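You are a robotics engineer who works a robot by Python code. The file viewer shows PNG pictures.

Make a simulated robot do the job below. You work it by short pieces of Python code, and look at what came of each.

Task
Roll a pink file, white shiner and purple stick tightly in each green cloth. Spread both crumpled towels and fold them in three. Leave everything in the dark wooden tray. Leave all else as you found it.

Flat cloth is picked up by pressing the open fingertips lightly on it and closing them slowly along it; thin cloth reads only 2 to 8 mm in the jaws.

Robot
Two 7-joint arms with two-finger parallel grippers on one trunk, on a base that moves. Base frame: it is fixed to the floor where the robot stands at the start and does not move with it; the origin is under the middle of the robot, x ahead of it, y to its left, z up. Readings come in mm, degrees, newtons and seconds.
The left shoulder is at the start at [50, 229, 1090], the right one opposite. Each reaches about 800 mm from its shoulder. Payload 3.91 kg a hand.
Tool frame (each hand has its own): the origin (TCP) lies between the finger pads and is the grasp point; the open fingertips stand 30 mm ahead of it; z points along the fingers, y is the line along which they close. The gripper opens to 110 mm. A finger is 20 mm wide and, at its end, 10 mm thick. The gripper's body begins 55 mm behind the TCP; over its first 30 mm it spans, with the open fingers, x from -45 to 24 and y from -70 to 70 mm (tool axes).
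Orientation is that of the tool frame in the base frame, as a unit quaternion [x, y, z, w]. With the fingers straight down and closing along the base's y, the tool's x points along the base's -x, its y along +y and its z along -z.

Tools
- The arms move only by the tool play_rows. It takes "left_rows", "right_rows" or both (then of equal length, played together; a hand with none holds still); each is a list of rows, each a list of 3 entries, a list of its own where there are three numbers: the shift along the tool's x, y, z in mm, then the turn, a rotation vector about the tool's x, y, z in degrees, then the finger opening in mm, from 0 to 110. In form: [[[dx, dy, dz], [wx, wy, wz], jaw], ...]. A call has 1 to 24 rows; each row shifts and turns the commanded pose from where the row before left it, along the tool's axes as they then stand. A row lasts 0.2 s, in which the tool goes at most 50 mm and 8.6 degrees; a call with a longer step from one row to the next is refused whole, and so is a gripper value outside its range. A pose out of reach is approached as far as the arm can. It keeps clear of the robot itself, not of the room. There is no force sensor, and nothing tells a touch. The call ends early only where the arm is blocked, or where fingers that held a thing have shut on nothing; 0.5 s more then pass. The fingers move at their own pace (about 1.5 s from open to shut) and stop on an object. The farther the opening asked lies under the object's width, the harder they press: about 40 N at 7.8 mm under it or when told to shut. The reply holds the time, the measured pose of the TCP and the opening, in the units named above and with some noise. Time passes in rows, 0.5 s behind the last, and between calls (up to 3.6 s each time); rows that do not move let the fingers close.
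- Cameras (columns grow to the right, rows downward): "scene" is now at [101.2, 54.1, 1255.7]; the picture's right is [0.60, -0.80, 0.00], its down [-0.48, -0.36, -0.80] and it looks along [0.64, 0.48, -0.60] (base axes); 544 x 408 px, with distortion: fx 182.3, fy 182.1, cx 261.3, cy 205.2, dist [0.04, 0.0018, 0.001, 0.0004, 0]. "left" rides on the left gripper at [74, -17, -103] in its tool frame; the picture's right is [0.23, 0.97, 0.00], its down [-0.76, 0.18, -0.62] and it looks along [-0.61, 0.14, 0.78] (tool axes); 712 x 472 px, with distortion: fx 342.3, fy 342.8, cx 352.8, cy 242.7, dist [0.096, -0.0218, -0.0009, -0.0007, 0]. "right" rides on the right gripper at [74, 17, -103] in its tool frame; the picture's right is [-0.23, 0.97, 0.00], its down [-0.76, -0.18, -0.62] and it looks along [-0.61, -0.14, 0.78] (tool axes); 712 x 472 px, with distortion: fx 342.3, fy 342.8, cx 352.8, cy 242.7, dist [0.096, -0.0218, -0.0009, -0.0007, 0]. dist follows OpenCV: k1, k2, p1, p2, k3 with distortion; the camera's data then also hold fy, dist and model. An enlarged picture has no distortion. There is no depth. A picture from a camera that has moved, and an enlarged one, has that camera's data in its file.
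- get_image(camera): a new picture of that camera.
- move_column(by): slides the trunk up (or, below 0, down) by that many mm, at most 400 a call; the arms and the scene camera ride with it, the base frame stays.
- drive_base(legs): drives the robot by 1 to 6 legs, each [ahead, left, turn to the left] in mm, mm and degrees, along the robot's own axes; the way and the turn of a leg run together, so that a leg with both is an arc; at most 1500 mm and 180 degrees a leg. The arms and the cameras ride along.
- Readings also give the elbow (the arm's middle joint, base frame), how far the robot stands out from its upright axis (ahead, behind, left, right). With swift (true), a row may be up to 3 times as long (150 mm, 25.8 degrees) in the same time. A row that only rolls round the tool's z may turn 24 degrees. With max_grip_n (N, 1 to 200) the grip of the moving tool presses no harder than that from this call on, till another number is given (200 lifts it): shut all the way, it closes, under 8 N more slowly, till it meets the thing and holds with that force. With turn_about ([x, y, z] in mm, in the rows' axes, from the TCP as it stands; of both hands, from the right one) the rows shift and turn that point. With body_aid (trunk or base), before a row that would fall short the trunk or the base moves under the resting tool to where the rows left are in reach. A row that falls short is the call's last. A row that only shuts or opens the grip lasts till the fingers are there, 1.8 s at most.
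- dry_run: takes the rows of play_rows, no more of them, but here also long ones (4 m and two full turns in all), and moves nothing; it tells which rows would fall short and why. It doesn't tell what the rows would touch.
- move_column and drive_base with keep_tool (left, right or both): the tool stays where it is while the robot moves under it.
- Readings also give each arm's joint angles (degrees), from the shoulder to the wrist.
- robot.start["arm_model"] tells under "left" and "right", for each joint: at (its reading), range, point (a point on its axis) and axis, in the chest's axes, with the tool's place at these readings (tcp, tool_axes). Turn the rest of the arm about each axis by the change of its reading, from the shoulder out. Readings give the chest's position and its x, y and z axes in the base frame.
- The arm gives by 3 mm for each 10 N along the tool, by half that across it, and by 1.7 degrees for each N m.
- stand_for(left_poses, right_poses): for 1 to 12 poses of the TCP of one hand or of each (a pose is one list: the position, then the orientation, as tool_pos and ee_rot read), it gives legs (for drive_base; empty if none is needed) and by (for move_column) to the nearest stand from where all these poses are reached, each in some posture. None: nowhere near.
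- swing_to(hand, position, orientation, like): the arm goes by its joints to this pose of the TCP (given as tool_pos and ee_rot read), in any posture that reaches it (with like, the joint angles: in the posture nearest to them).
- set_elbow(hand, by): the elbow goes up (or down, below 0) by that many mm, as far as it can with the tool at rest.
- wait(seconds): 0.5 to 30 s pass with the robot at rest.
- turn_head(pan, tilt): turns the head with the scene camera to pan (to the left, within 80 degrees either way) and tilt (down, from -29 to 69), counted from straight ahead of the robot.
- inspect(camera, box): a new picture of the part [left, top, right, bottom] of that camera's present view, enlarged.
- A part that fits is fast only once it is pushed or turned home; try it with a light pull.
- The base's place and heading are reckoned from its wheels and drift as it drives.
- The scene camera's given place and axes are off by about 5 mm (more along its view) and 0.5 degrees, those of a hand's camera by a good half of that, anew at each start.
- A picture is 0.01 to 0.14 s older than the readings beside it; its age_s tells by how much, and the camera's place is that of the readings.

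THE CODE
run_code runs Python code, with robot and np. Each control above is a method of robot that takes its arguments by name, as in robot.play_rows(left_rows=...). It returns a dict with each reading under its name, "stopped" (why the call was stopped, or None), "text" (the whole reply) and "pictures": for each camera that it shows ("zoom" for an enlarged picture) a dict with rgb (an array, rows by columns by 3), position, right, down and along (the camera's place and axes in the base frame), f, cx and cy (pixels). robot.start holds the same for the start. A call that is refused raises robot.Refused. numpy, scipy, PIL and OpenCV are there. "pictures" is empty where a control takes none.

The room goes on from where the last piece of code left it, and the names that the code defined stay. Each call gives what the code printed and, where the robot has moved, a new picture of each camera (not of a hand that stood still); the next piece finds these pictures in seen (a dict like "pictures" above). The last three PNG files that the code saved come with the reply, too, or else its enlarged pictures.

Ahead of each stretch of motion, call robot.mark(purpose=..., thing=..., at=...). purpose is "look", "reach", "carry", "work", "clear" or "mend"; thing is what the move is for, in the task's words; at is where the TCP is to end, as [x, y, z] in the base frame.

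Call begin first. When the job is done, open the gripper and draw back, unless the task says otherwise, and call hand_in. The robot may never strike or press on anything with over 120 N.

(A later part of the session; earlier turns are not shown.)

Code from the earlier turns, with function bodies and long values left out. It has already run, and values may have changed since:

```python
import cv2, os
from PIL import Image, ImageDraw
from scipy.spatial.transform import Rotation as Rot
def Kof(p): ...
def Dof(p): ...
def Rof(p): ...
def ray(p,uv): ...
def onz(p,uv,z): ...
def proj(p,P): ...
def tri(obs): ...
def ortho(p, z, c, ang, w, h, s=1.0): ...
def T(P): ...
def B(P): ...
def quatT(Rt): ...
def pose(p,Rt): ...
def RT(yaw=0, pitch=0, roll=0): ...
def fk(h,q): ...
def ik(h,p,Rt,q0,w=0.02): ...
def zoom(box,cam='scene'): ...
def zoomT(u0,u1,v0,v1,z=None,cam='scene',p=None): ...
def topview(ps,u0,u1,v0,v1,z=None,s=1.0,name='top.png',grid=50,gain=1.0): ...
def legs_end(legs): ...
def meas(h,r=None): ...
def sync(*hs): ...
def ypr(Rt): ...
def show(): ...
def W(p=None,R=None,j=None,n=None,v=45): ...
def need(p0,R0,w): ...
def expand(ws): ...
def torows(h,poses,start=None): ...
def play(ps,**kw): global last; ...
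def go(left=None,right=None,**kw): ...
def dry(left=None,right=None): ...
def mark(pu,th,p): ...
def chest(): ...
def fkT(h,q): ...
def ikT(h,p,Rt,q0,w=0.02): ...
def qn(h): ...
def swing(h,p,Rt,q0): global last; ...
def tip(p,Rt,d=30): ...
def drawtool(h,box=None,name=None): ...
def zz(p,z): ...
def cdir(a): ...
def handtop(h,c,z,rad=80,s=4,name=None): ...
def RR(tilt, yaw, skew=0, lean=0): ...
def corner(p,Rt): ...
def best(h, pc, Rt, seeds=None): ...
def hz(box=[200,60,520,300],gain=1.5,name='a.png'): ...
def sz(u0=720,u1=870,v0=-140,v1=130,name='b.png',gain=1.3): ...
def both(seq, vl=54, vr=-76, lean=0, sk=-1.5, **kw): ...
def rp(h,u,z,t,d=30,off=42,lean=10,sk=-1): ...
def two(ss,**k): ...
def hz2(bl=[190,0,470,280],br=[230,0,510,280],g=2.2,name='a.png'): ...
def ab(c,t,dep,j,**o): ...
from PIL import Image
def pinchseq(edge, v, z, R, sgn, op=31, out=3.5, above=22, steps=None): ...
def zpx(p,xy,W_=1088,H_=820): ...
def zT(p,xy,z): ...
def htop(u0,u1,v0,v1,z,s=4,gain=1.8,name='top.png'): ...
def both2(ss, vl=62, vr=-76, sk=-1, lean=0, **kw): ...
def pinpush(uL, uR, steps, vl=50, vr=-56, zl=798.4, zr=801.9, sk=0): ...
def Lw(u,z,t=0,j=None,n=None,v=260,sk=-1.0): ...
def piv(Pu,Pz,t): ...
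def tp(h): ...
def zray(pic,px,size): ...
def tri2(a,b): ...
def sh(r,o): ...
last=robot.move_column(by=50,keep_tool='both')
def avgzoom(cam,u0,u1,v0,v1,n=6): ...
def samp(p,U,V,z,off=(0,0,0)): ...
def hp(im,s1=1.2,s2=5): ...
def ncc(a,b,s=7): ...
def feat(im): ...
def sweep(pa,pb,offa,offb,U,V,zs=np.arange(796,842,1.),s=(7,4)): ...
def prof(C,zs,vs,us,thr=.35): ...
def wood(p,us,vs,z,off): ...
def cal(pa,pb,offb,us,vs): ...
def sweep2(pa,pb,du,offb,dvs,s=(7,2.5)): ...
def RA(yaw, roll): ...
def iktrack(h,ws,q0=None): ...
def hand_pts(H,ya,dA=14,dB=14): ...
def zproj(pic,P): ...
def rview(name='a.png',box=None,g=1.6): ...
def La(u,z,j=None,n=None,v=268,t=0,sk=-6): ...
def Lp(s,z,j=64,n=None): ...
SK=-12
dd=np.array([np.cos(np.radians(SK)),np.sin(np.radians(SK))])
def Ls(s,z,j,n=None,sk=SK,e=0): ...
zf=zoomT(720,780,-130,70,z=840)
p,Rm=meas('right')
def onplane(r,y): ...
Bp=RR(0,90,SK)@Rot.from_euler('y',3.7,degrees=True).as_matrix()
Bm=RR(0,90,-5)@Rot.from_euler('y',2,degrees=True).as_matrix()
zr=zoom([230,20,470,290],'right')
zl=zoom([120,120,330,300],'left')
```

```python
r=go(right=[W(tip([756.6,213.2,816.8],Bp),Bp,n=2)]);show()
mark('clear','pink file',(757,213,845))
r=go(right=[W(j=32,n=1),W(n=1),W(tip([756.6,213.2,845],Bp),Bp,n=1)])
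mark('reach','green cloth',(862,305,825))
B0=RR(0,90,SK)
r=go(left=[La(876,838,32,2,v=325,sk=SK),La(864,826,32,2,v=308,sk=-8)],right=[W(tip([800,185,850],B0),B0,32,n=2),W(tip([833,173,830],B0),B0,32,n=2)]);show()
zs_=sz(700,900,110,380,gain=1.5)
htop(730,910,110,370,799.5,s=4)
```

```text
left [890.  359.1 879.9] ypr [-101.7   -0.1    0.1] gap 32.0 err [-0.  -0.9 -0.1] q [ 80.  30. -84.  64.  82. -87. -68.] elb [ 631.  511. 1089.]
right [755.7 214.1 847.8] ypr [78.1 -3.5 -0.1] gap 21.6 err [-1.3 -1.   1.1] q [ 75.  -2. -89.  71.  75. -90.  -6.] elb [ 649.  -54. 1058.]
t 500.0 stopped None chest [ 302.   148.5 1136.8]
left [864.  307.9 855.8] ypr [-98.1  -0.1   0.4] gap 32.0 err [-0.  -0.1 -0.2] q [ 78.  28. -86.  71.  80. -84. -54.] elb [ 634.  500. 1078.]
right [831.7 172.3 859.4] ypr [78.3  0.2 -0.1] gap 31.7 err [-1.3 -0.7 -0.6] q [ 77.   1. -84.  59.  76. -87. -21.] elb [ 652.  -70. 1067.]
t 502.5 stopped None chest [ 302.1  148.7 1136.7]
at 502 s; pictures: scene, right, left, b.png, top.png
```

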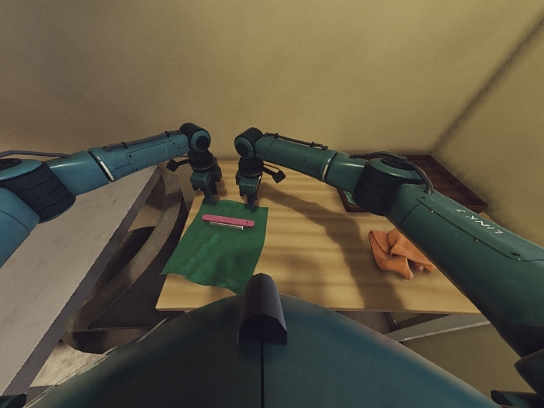

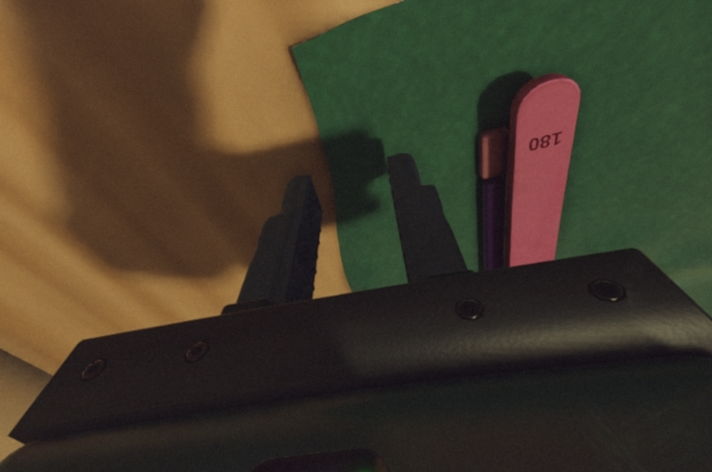

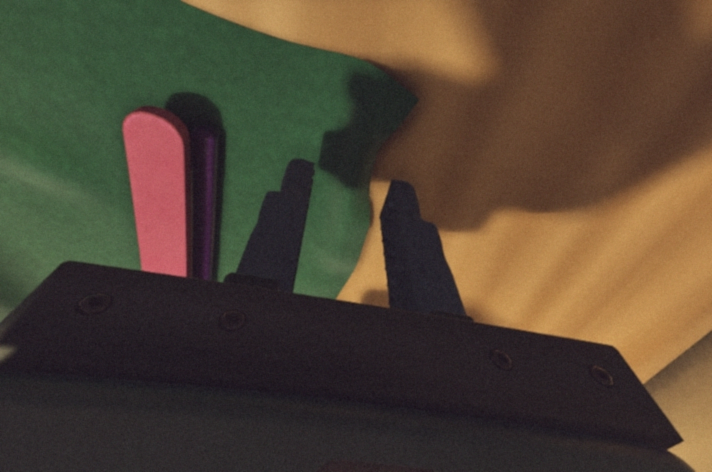

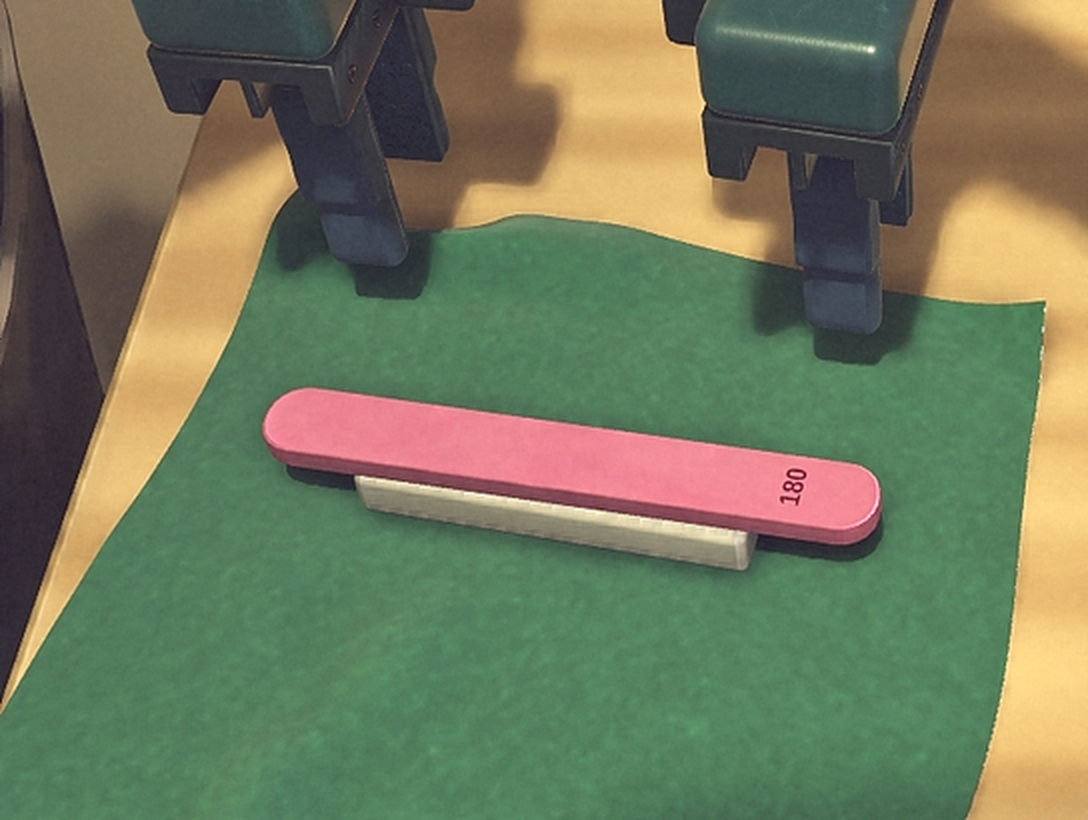

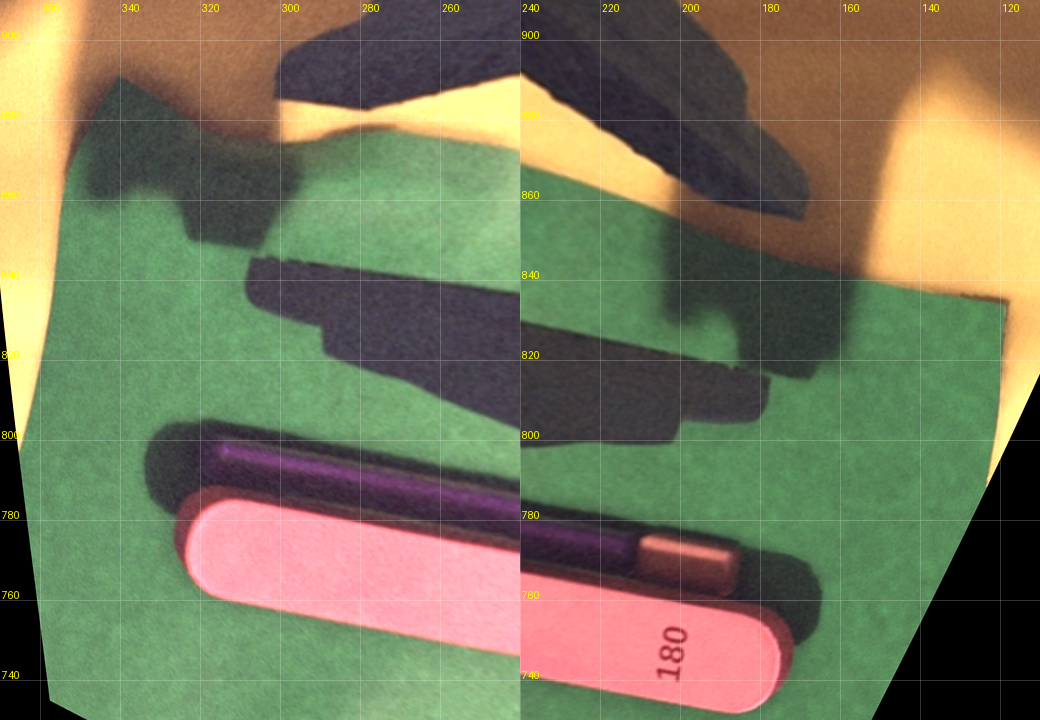

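```python
def fingercheck(h,name='a.png'):
    p,Rm=meas(h);g=last[h+'_finger_gap']/2
    z1=zoom([230,130,470,290],h);im=Image.fromarray((255*np.clip(z1['rgb']/255.*3,0,1)**0.7).astype('u1')).resize((1424,950));d=ImageDraw.Draw(im)
    for sy in(1,-1):
        pts=[zproj(z1,p+Rm@np.array([x,sy*g,z]))*2 for x,z in((10,0),(10,30),(-10,30),(-10,0))]
        d.line([tuple(q) for q in pts],fill=(255,0,0),width=1)
    im.save(name)
fingercheck('right')
htop(730,910,110,370,805,s=4)
```

```text
at 502 s; pictures: a.png, top.png
```

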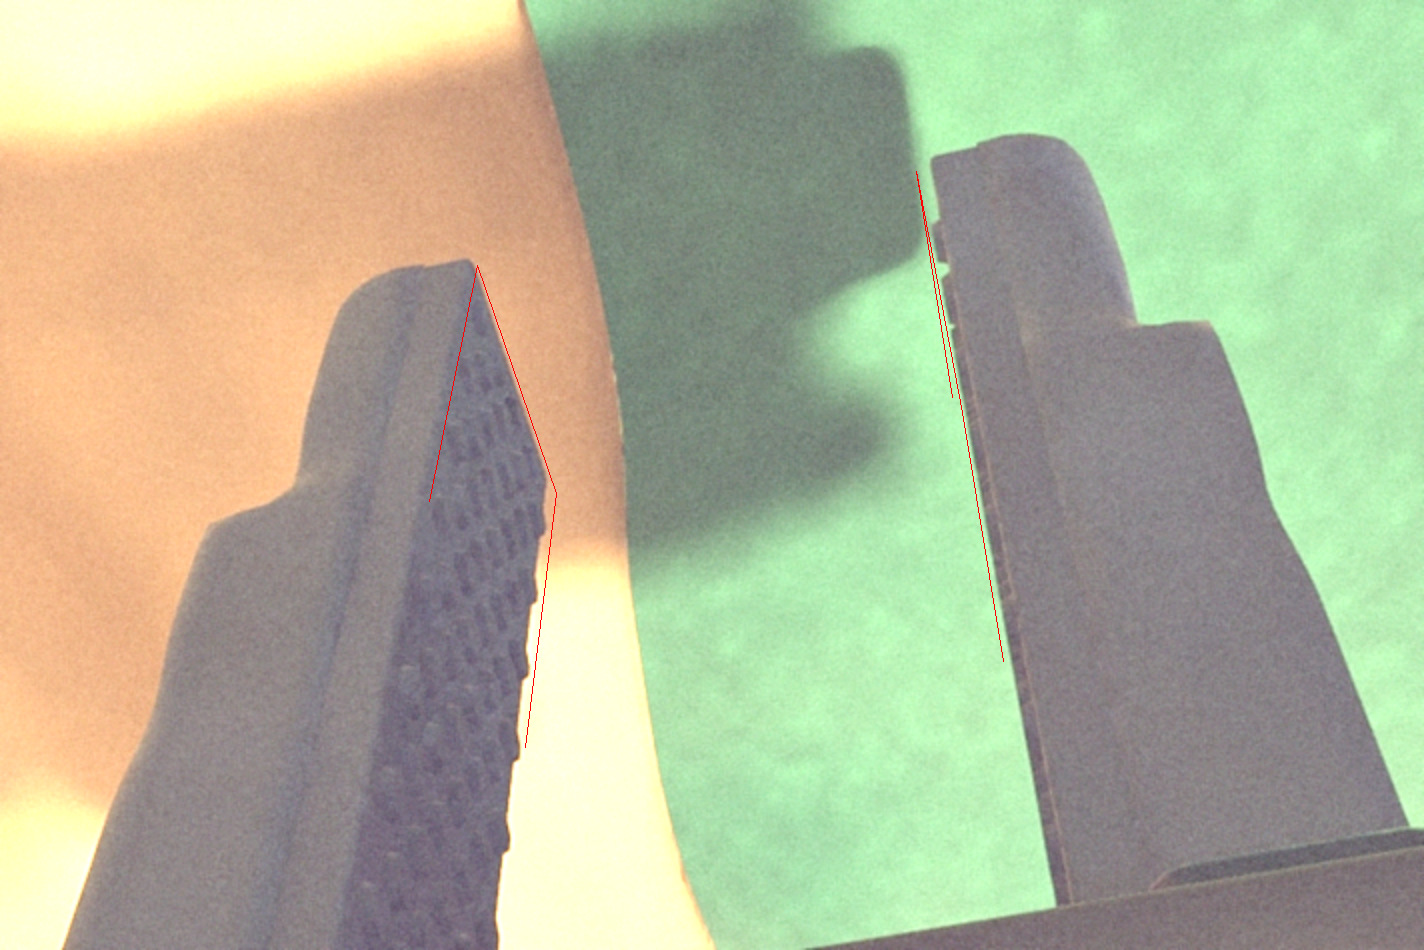

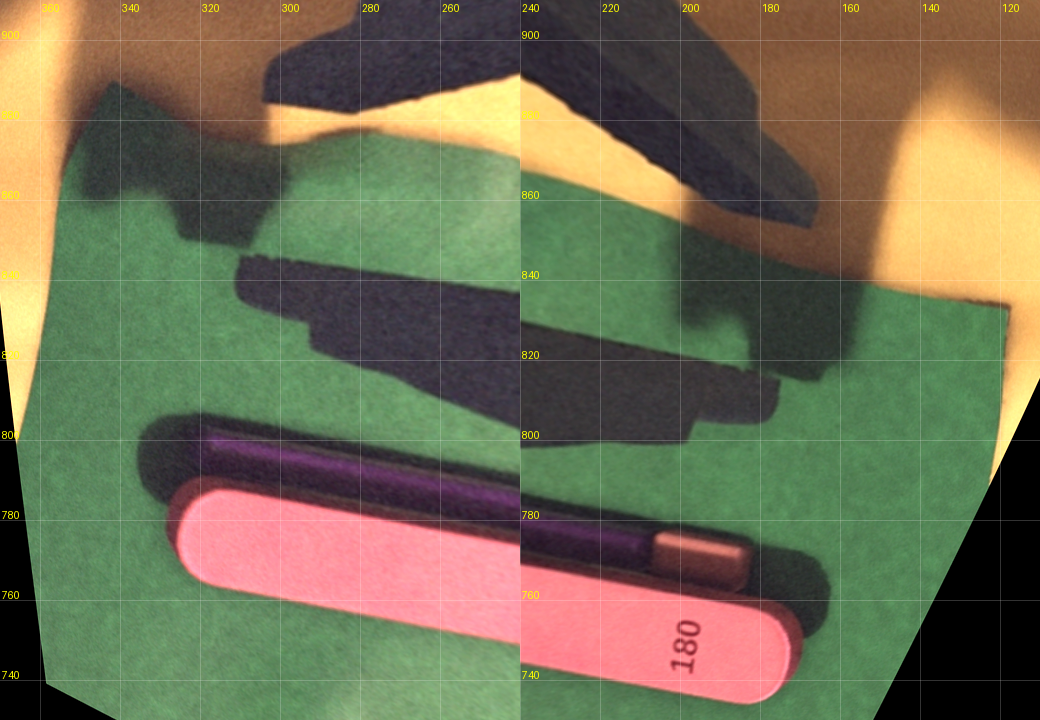

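```python
bR=np.array([1.2,.7,.7]);bL=np.array([0,.5,.3])
def P2(cL,cR,s,z,t=0,j=None,n=None,sk=SK,skR=None):
    A=RR(t,-90,sk);Bq=RR(t,90,sk if skR is None else skR)
    a=np.array(cL)+s*dd;b=np.array(cR)+s*dd
    return W(tip(np.array([a[0],a[1],z])+bL,A),A,j,n=n),W(tip(np.array([b[0],b[1],z+3.3])+bR,Bq),Bq,j,n=n)
def go2(ps,**kw): return go(left=[p[0] for p in ps],right=[p[1] for p in ps],**kw)
cL,cR=(828.2,297.6),(801.4,189.6)
mark('work','file, shiner and stick',(815,300,802.5))
r=go2([P2(cL,cR,14,812,n=1),P2(cL,cR,5,802.5,n=1),P2(cL,cR,-13,802.5,n=4),P2(cL,cR,-5,803,n=1),P2(cL,cR,20,812,n=1),P2(cL,cR,36,814,n=1)]);show()
zs_=sz(700,900,110,380,gain=1.5)
htop(730,910,110,370,801,s=4)
```

```text
left [863.8 289.9 844.1] ypr [-101.6    0.     0.2] gap 32.0 err [ 0.4 -0.7 -0.2] q [ 76.  25. -86.  69.  79. -84. -57.] elb [ 638.  486. 1070.]
right [836.4 182.1 847.8] ypr [78.3  0.3 -0.2] gap 31.7 err [-1.4 -0.7 -0.2] q [ 76.  -2. -86.  54.  76. -86. -23.] elb [ 651.  -54. 1064.]
t 504.8 stopped None chest [ 302.2  148.6 1137.4]
at 505 s; pictures: scene, right, left, b.png, top.png
```

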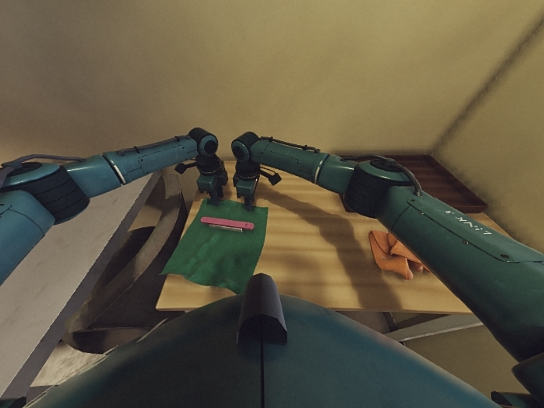

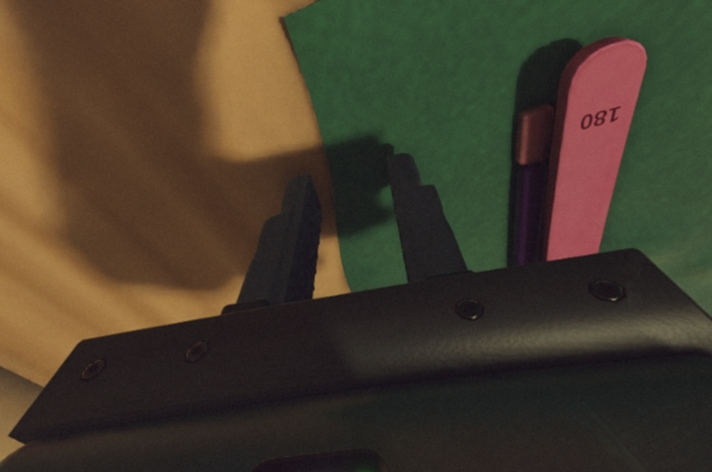

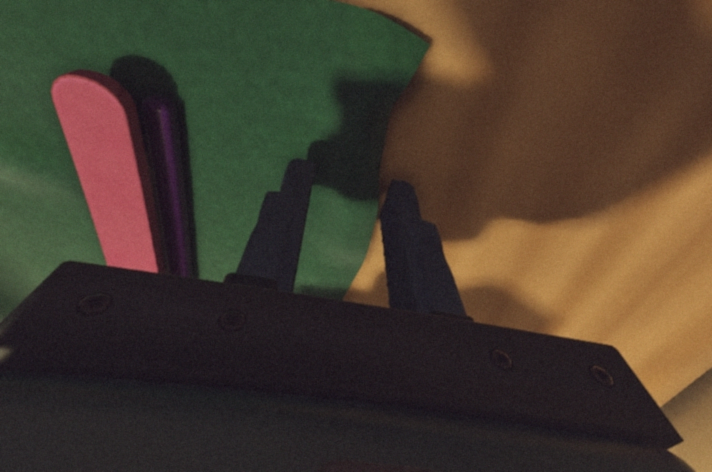

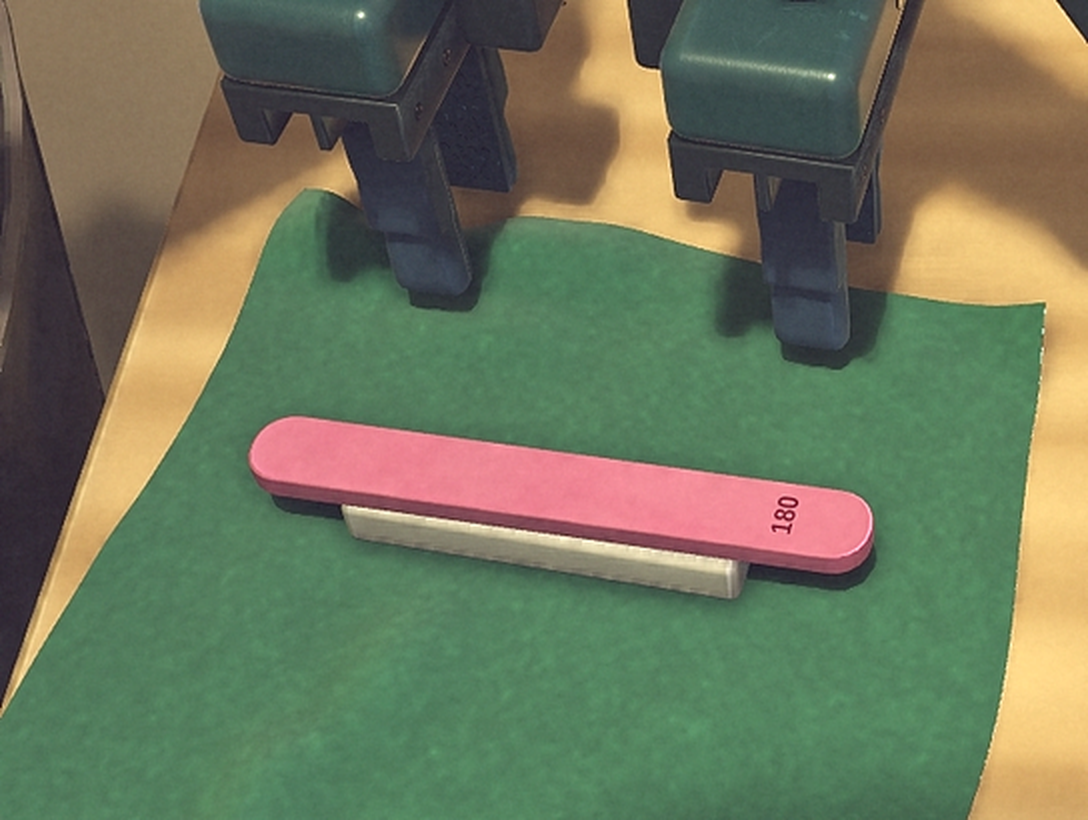

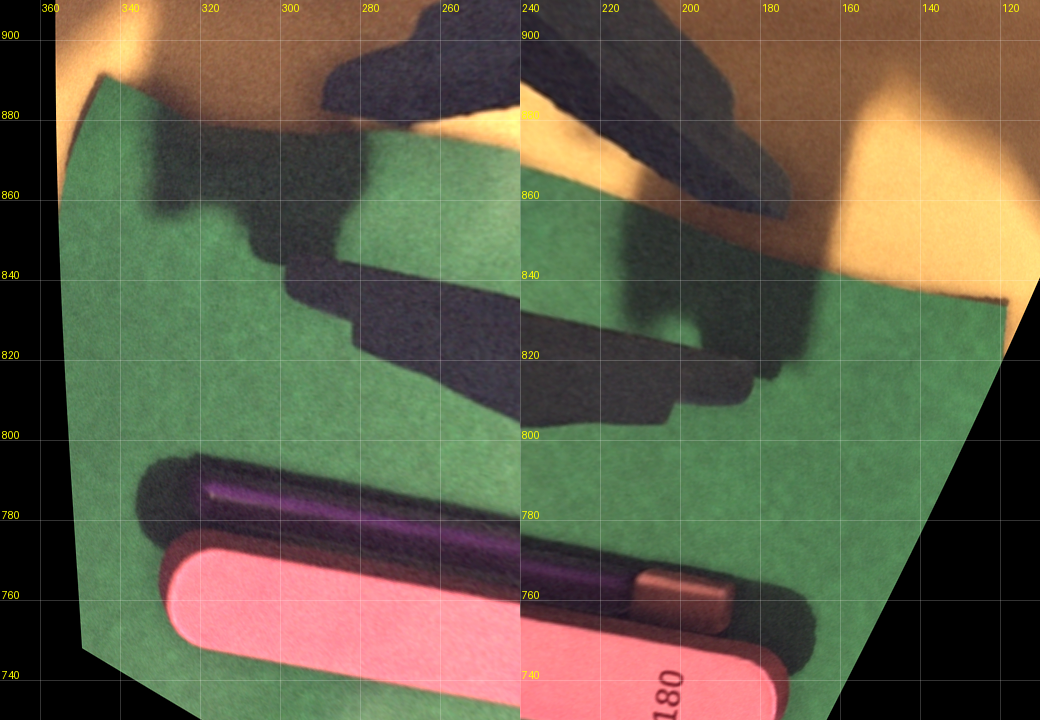

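```python
def pinchdir(E,d,z,R,op=31,out=4,above=12,bias=(0,0,0)):
    # E: point on the edge, d: unit vector pointing out of the cloth
    E=np.array(E,float);d=np.array(d,float);b=np.array(bias,float)
    def P(s,zz): q=E+s*d;return tip(np.array([q[0],q[1],zz])+b,R)
    s0=out-op/2;inner=out-op
    ws=[W(P(s0,z+above),R,op,n=2),W(P(s0,z+4),R,op,n=1),W(P(s0,z),R,op,n=1),W(n=1)]
    for j in list(np.arange(op-4.5,11,-4.5))+[0]:
        ws.append(W(P(inner+max(j,3)/2+0.04*(op-j),z),R,float(j),n=1 if j>0 else 2))
    ws.append(W(n=2));return ws
dL=np.array([np.cos(np.radians(-6)),np.sin(np.radians(-6))]);dRr=np.array([np.cos(np.radians(-14)),np.sin(np.radians(-14))])
sl=pinchdir((879.5,293),dL,797.6,RR(-1.2,-90,-6),bias=bL);sr=pinchdir((847,181),dRr,801.6,RR(-1.2,90,-14),bias=bR)
mark('reach','green cloth',(855,295,798))
r=go(left=sl[1:4],right=sr[1:4],max_grip_n=15);show()
r=go(left=sl[4:],right=sr[4:]);show()
print(tp('left'),tp('right'))
hz2()
zs_=sz(700,900,110,380,gain=1.5)
```

```text
left [869.4 293.9 828.9] ypr [-95.9   0.1  -1. ] gap 32.0 err [ 0.7 -0.8  1. ] q [ 76.  23. -87.  64.  80. -82. -54.] elb [ 640.  478. 1066.]
right [836.9 183.5 833. ] ypr [76.  0.  1.] gap 31.7 err [-0.7 -0.8  0.7] q [ 75.  -4. -86.  51.  76. -85. -22.] elb [ 648.  -46. 1057.]
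t 505.5 stopped None chest [ 301.9  148.6 1137.4]
left [855.6 295.  829.2] ypr [-95.9  -0.1  -1. ] gap 2.1 err [-0.4 -1.   1.3] q [ 75.  26. -88.  69.  80. -83. -51.] elb [ 635.  489. 1065.]
right [824.3 186.9 833.3] ypr [76.   0.1  0.9] gap 1.8 err [-1.  -0.5  1. ] q [ 74.  -2. -86.  55.  75. -85. -19.] elb [ 647.  -53. 1054.]
t 507.6 stopped None chest [ 301.7  148.5 1137.3]
[855.4 296.  797.9] [824.7 187.6 802.3]
at 508 s; pictures: scene, right, left, a.png, b.png
```

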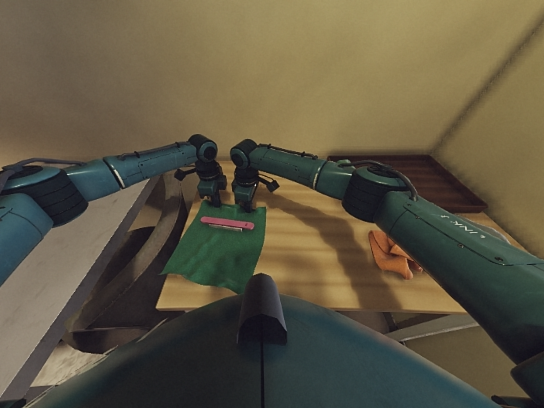

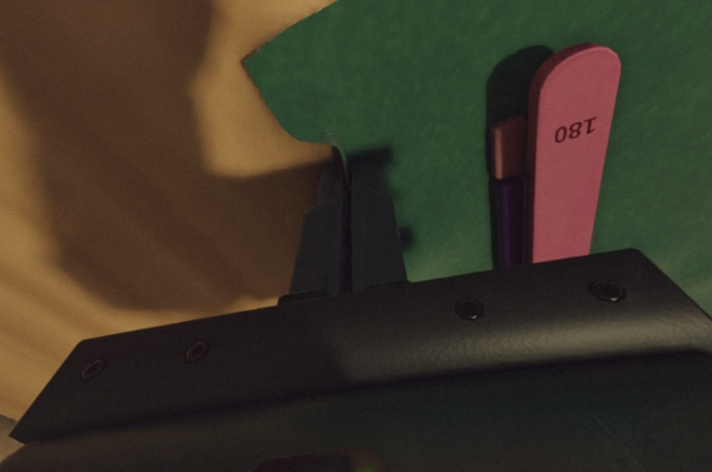

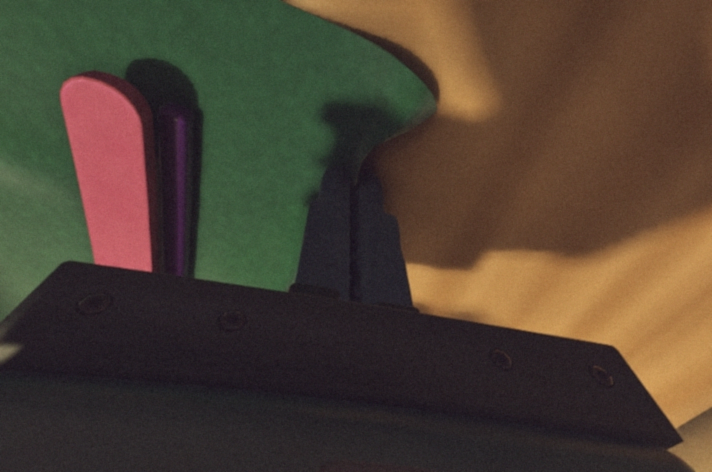

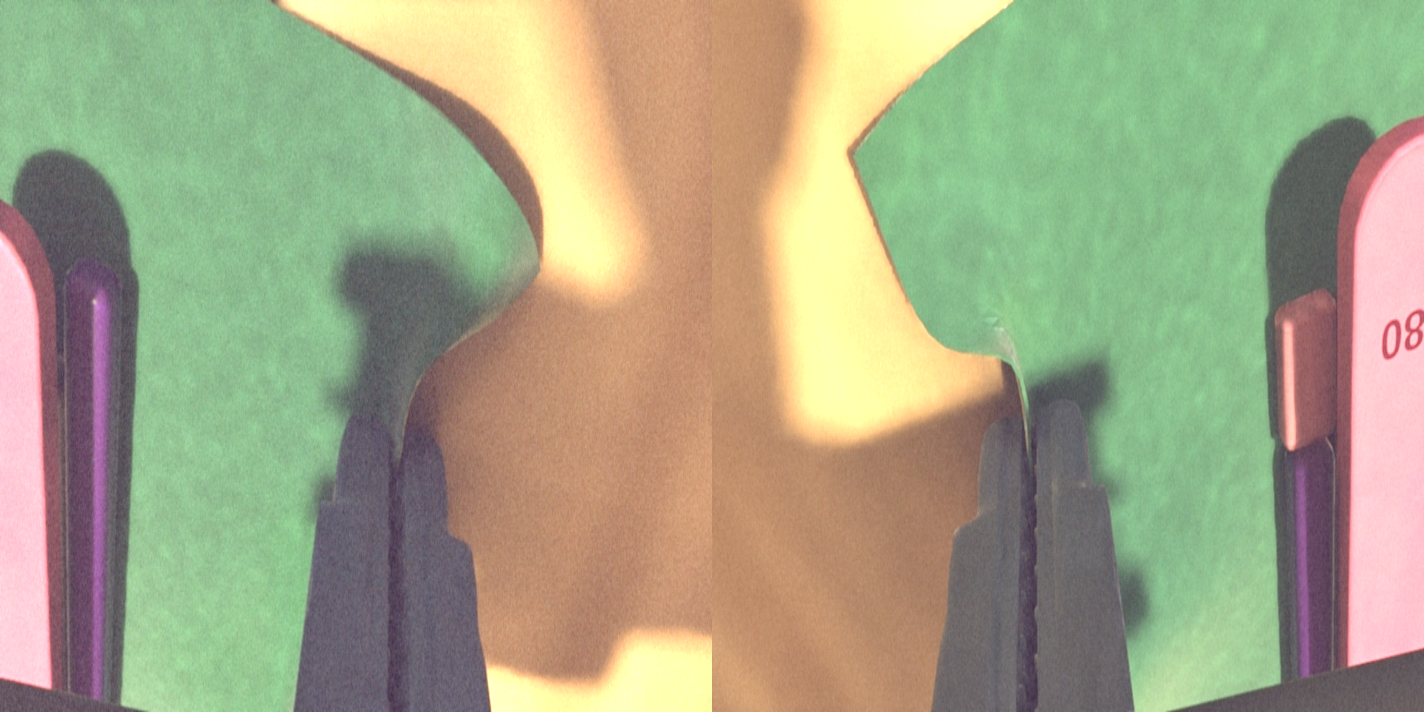

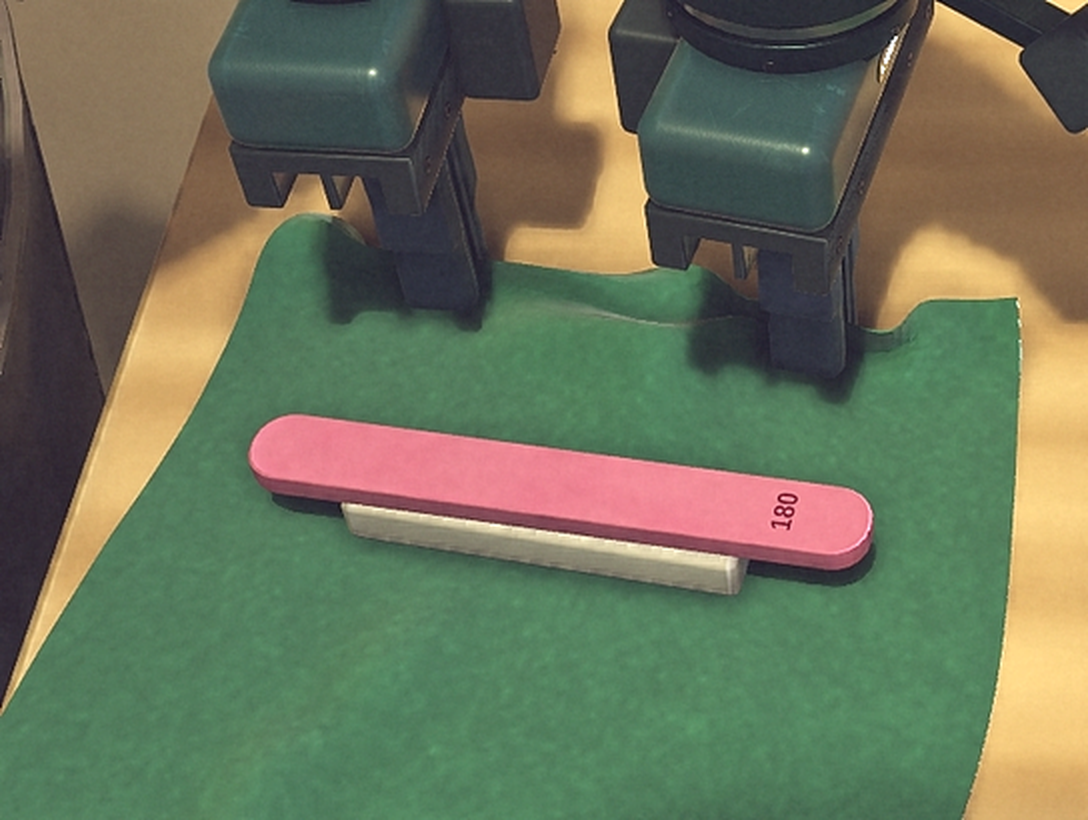

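```python
mark('work','green cloth',(865,294,808))
cL=np.array([855.4,295.5]);cR=np.array([823.6,187])
r=go2([P2(cL,cR,4,803,0,0,1,sk=-9,skR=-13),P2(cL,cR,10,808,0,0,2)]);show()
zs_=sz(700,900,110,380,gain=1.5)
htop(730,910,110,370,805,s=4)
```

```text
left [865.6 292.6 838.8] ypr [-101.7   -0.1    0.5] gap 2.1 err [ 0.4 -1.3  0.5] q [ 76.  25. -87.  68.  79. -82. -57.] elb [ 638.  486. 1070.]
right [833.7 185.4 841.4] ypr [78.  -0.1 -0.1] gap 1.8 err [-0.8 -0.2 -0.6] q [ 75.  -3. -86.  54.  75. -86. -22.] elb [ 649.  -49. 1060.]
t 508.8 stopped None chest [ 302.4  148.7 1137.2]
at 509 s; pictures: scene, right, left, b.png, top.png
```

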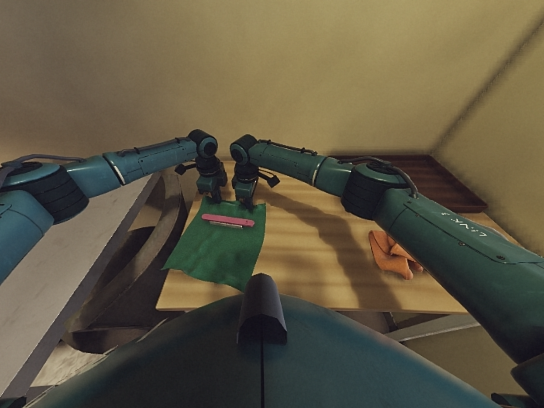

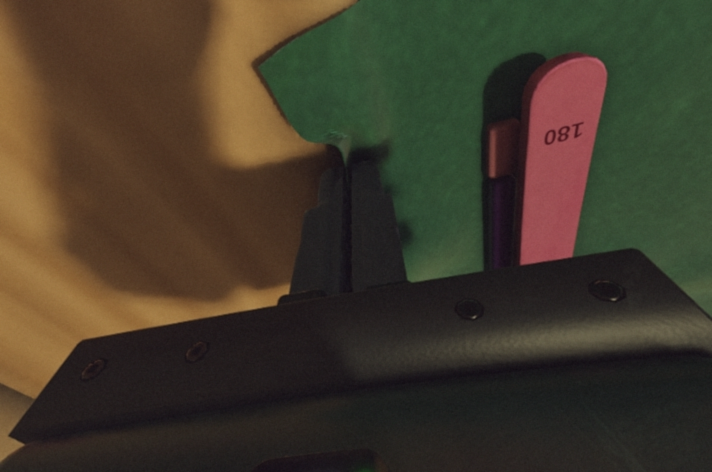

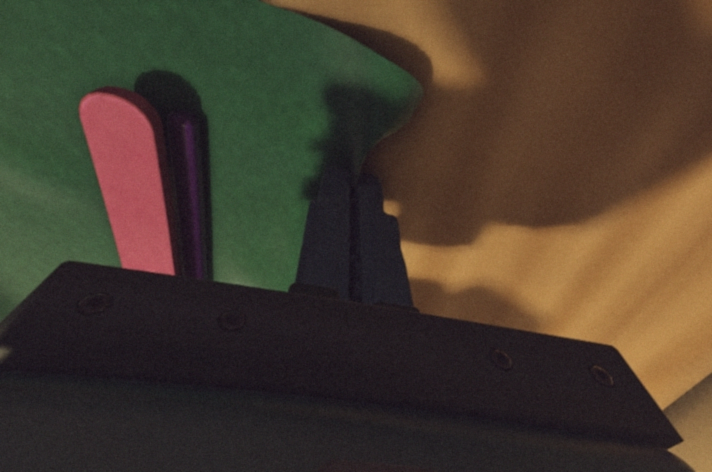

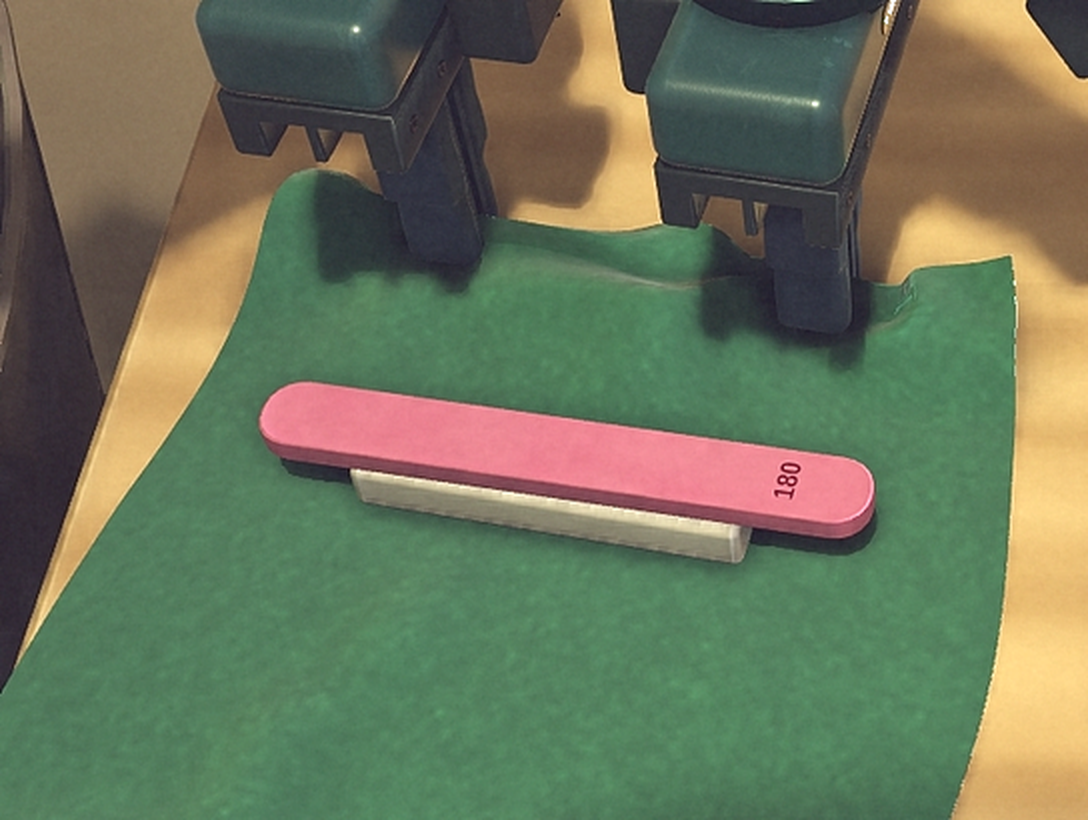

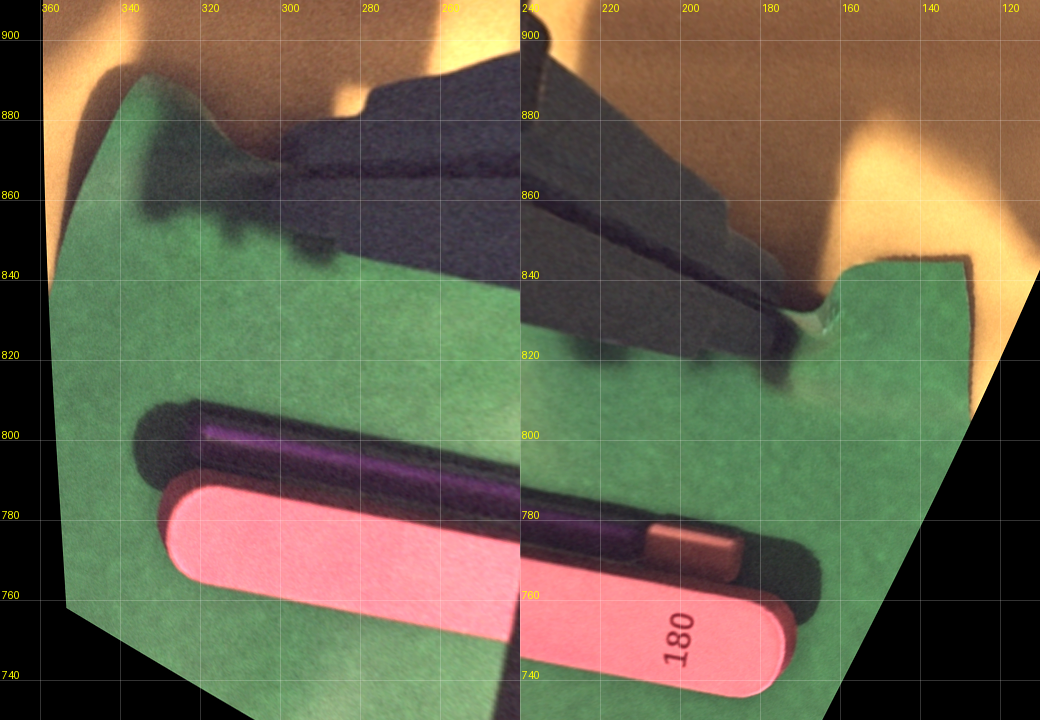

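```python
RLp=np.array([804.5,305.6]);RRp=np.array([778,197.2])
def P3(xl,zl,xr,zr,t,j=None,n=None):
    a=P2(RLp,RRp,xl,zl,t,j,n)[0];b=P2(RLp,RRp,xr,zr,t,j,n)[1];return a,b
mark('work','green cloth',(773,312,832))
seq=[(54,819,50,817,8,1),(41,833,38,830,18,2),(24,843,22,839,30,2),(6,846,5,842,40,2),(-10,843,-10,840,47,1),(-22,838,-20,836,50,1),(-32,832,-28,832,50,1)]
ps_=[P3(a,b,c,d_,t,0,n) for a,b,c,d_,t,n in seq]
dry(left=[p[0] for p in ps_],right=[p[1] for p in ps_])
r=go2(ps_);show()
zs_=sz(700,900,110,380,gain=1.5)
hz2([200,40,520,360],[190,40,510,360])
```

```text
every row is in reach
left [750.6 316.  851. ] ypr [-102.1    0.2   50.5] gap 2.1 err [-0.1 -1.5 -0.6] q [ 59.  57. -92. 128.   8. -62.  -9.] elb [ 516.  625. 1041.]
right [729.  208.1 854.9] ypr [ 78.3   0.  -50.2] gap 1.8 err [-0.3 -0.4 -0.4] q [  78.   -4. -110.   99.   32. -100.   32.] elb [ 650.  -41. 1068.]
t 511.3 stopped None chest [ 302.4  148.7 1137. ]
at 511 s; pictures: scene, right, left, b.png, a.png
```

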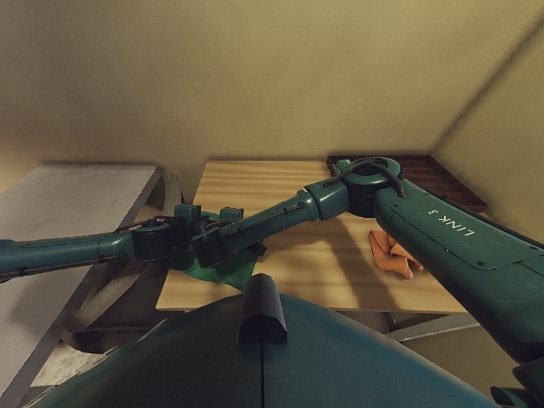

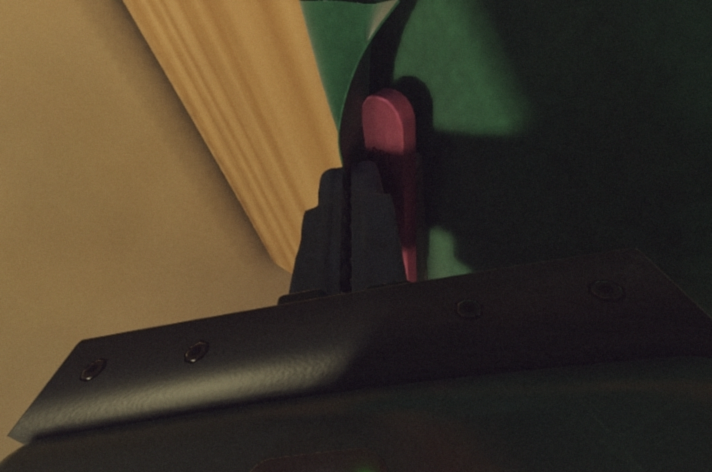

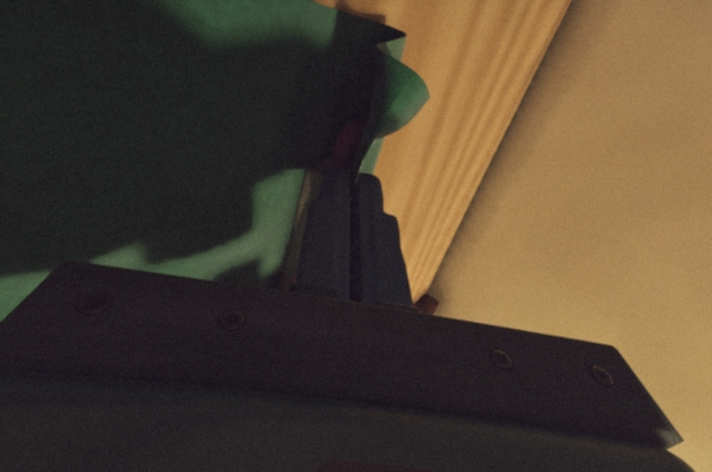

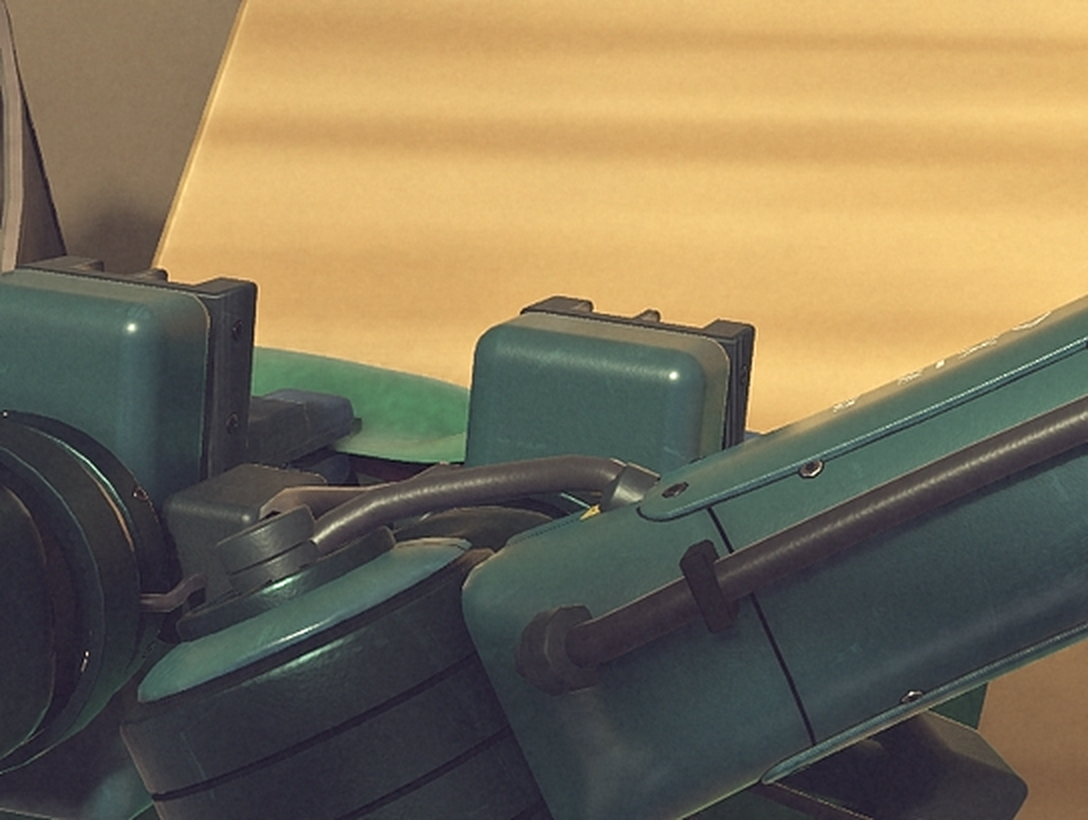

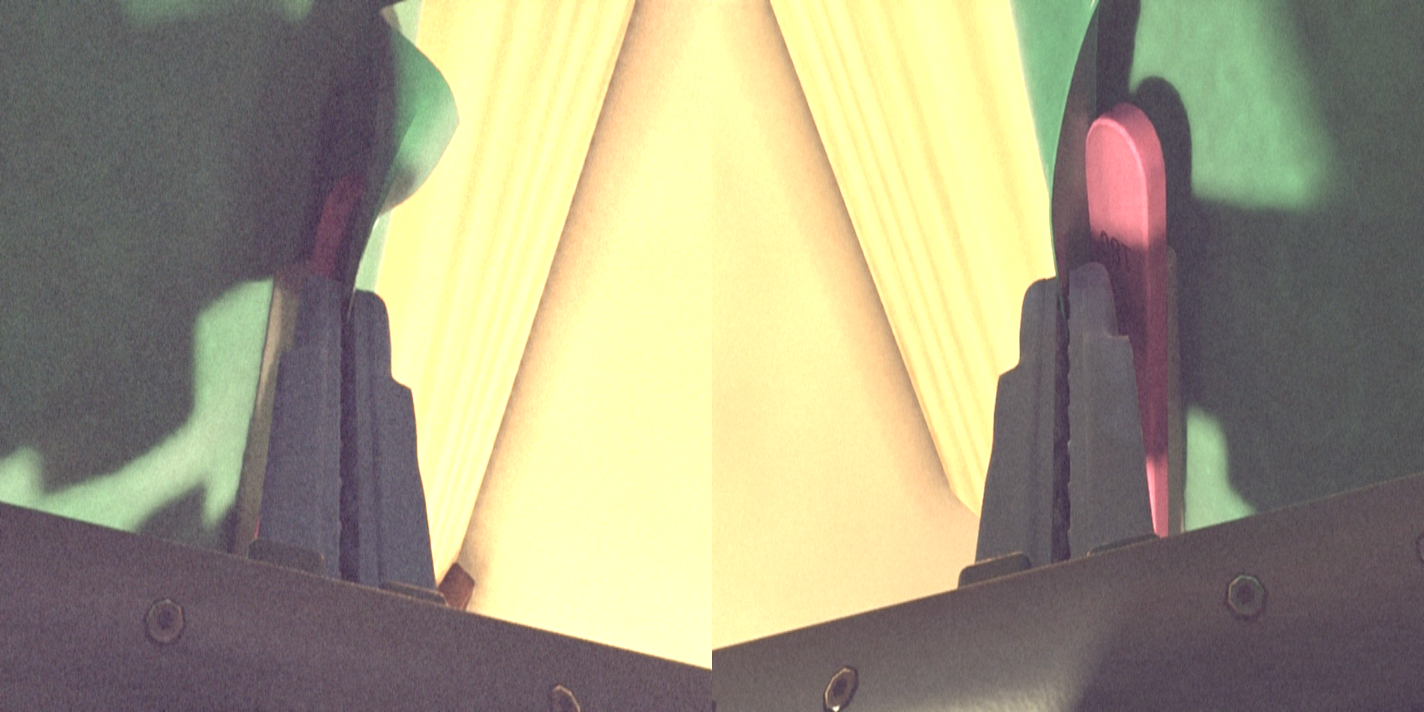

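```python
ps_=[P3(-35,828.5,-32,828.5,50,0,1),P3(-38,829,-35,829,50,20,2),P3(-50,825,-47,825,50,20,1),P3(-64,822,-62,822,48,20,1),P3(-80,824,-78,824,42,22,1)]
mark('clear','green cloth',(715,325,860))
r=go2(ps_)
A=RR(25,-90,SK);Bq=RR(25,90,SK)
r=go(left=[W(tip([715,325,852],A),A,30,n=2),W(tip([722,318,872],RR(8,-90,SK)),RR(8,-90,SK),44,n=2)],right=[W(tip([690,185,852],Bq),Bq,30,n=2),W(tip([690,120,872],RR(8,90,SK)),RR(8,90,SK),44,n=2)]);show()
zs_=sz(700,900,110,380,gain=1.5)
htop(700,880,110,370,815,s=4)
```

```text
left [717.7 317.5 900.9] ypr [-101.7   -0.2    8.4] gap 44.2 err [-0.2 -1.4 -0.8] q [ 78.  50. -86. 119.  74. -86. -31.] elb [ 570.  597. 1094.]
right [684.9 120.4 901.6] ypr [78.2  0.2 -8. ] gap 43.9 err [-1.  -0.5 -0.1] q [ 77.  20. -85. 112.  70. -96.  11.] elb [ 639. -174. 1070.]
t 515.1 stopped None chest [ 302.4  148.5 1137.1]
at 515 s; pictures: scene, right, left, b.png, top.png
```

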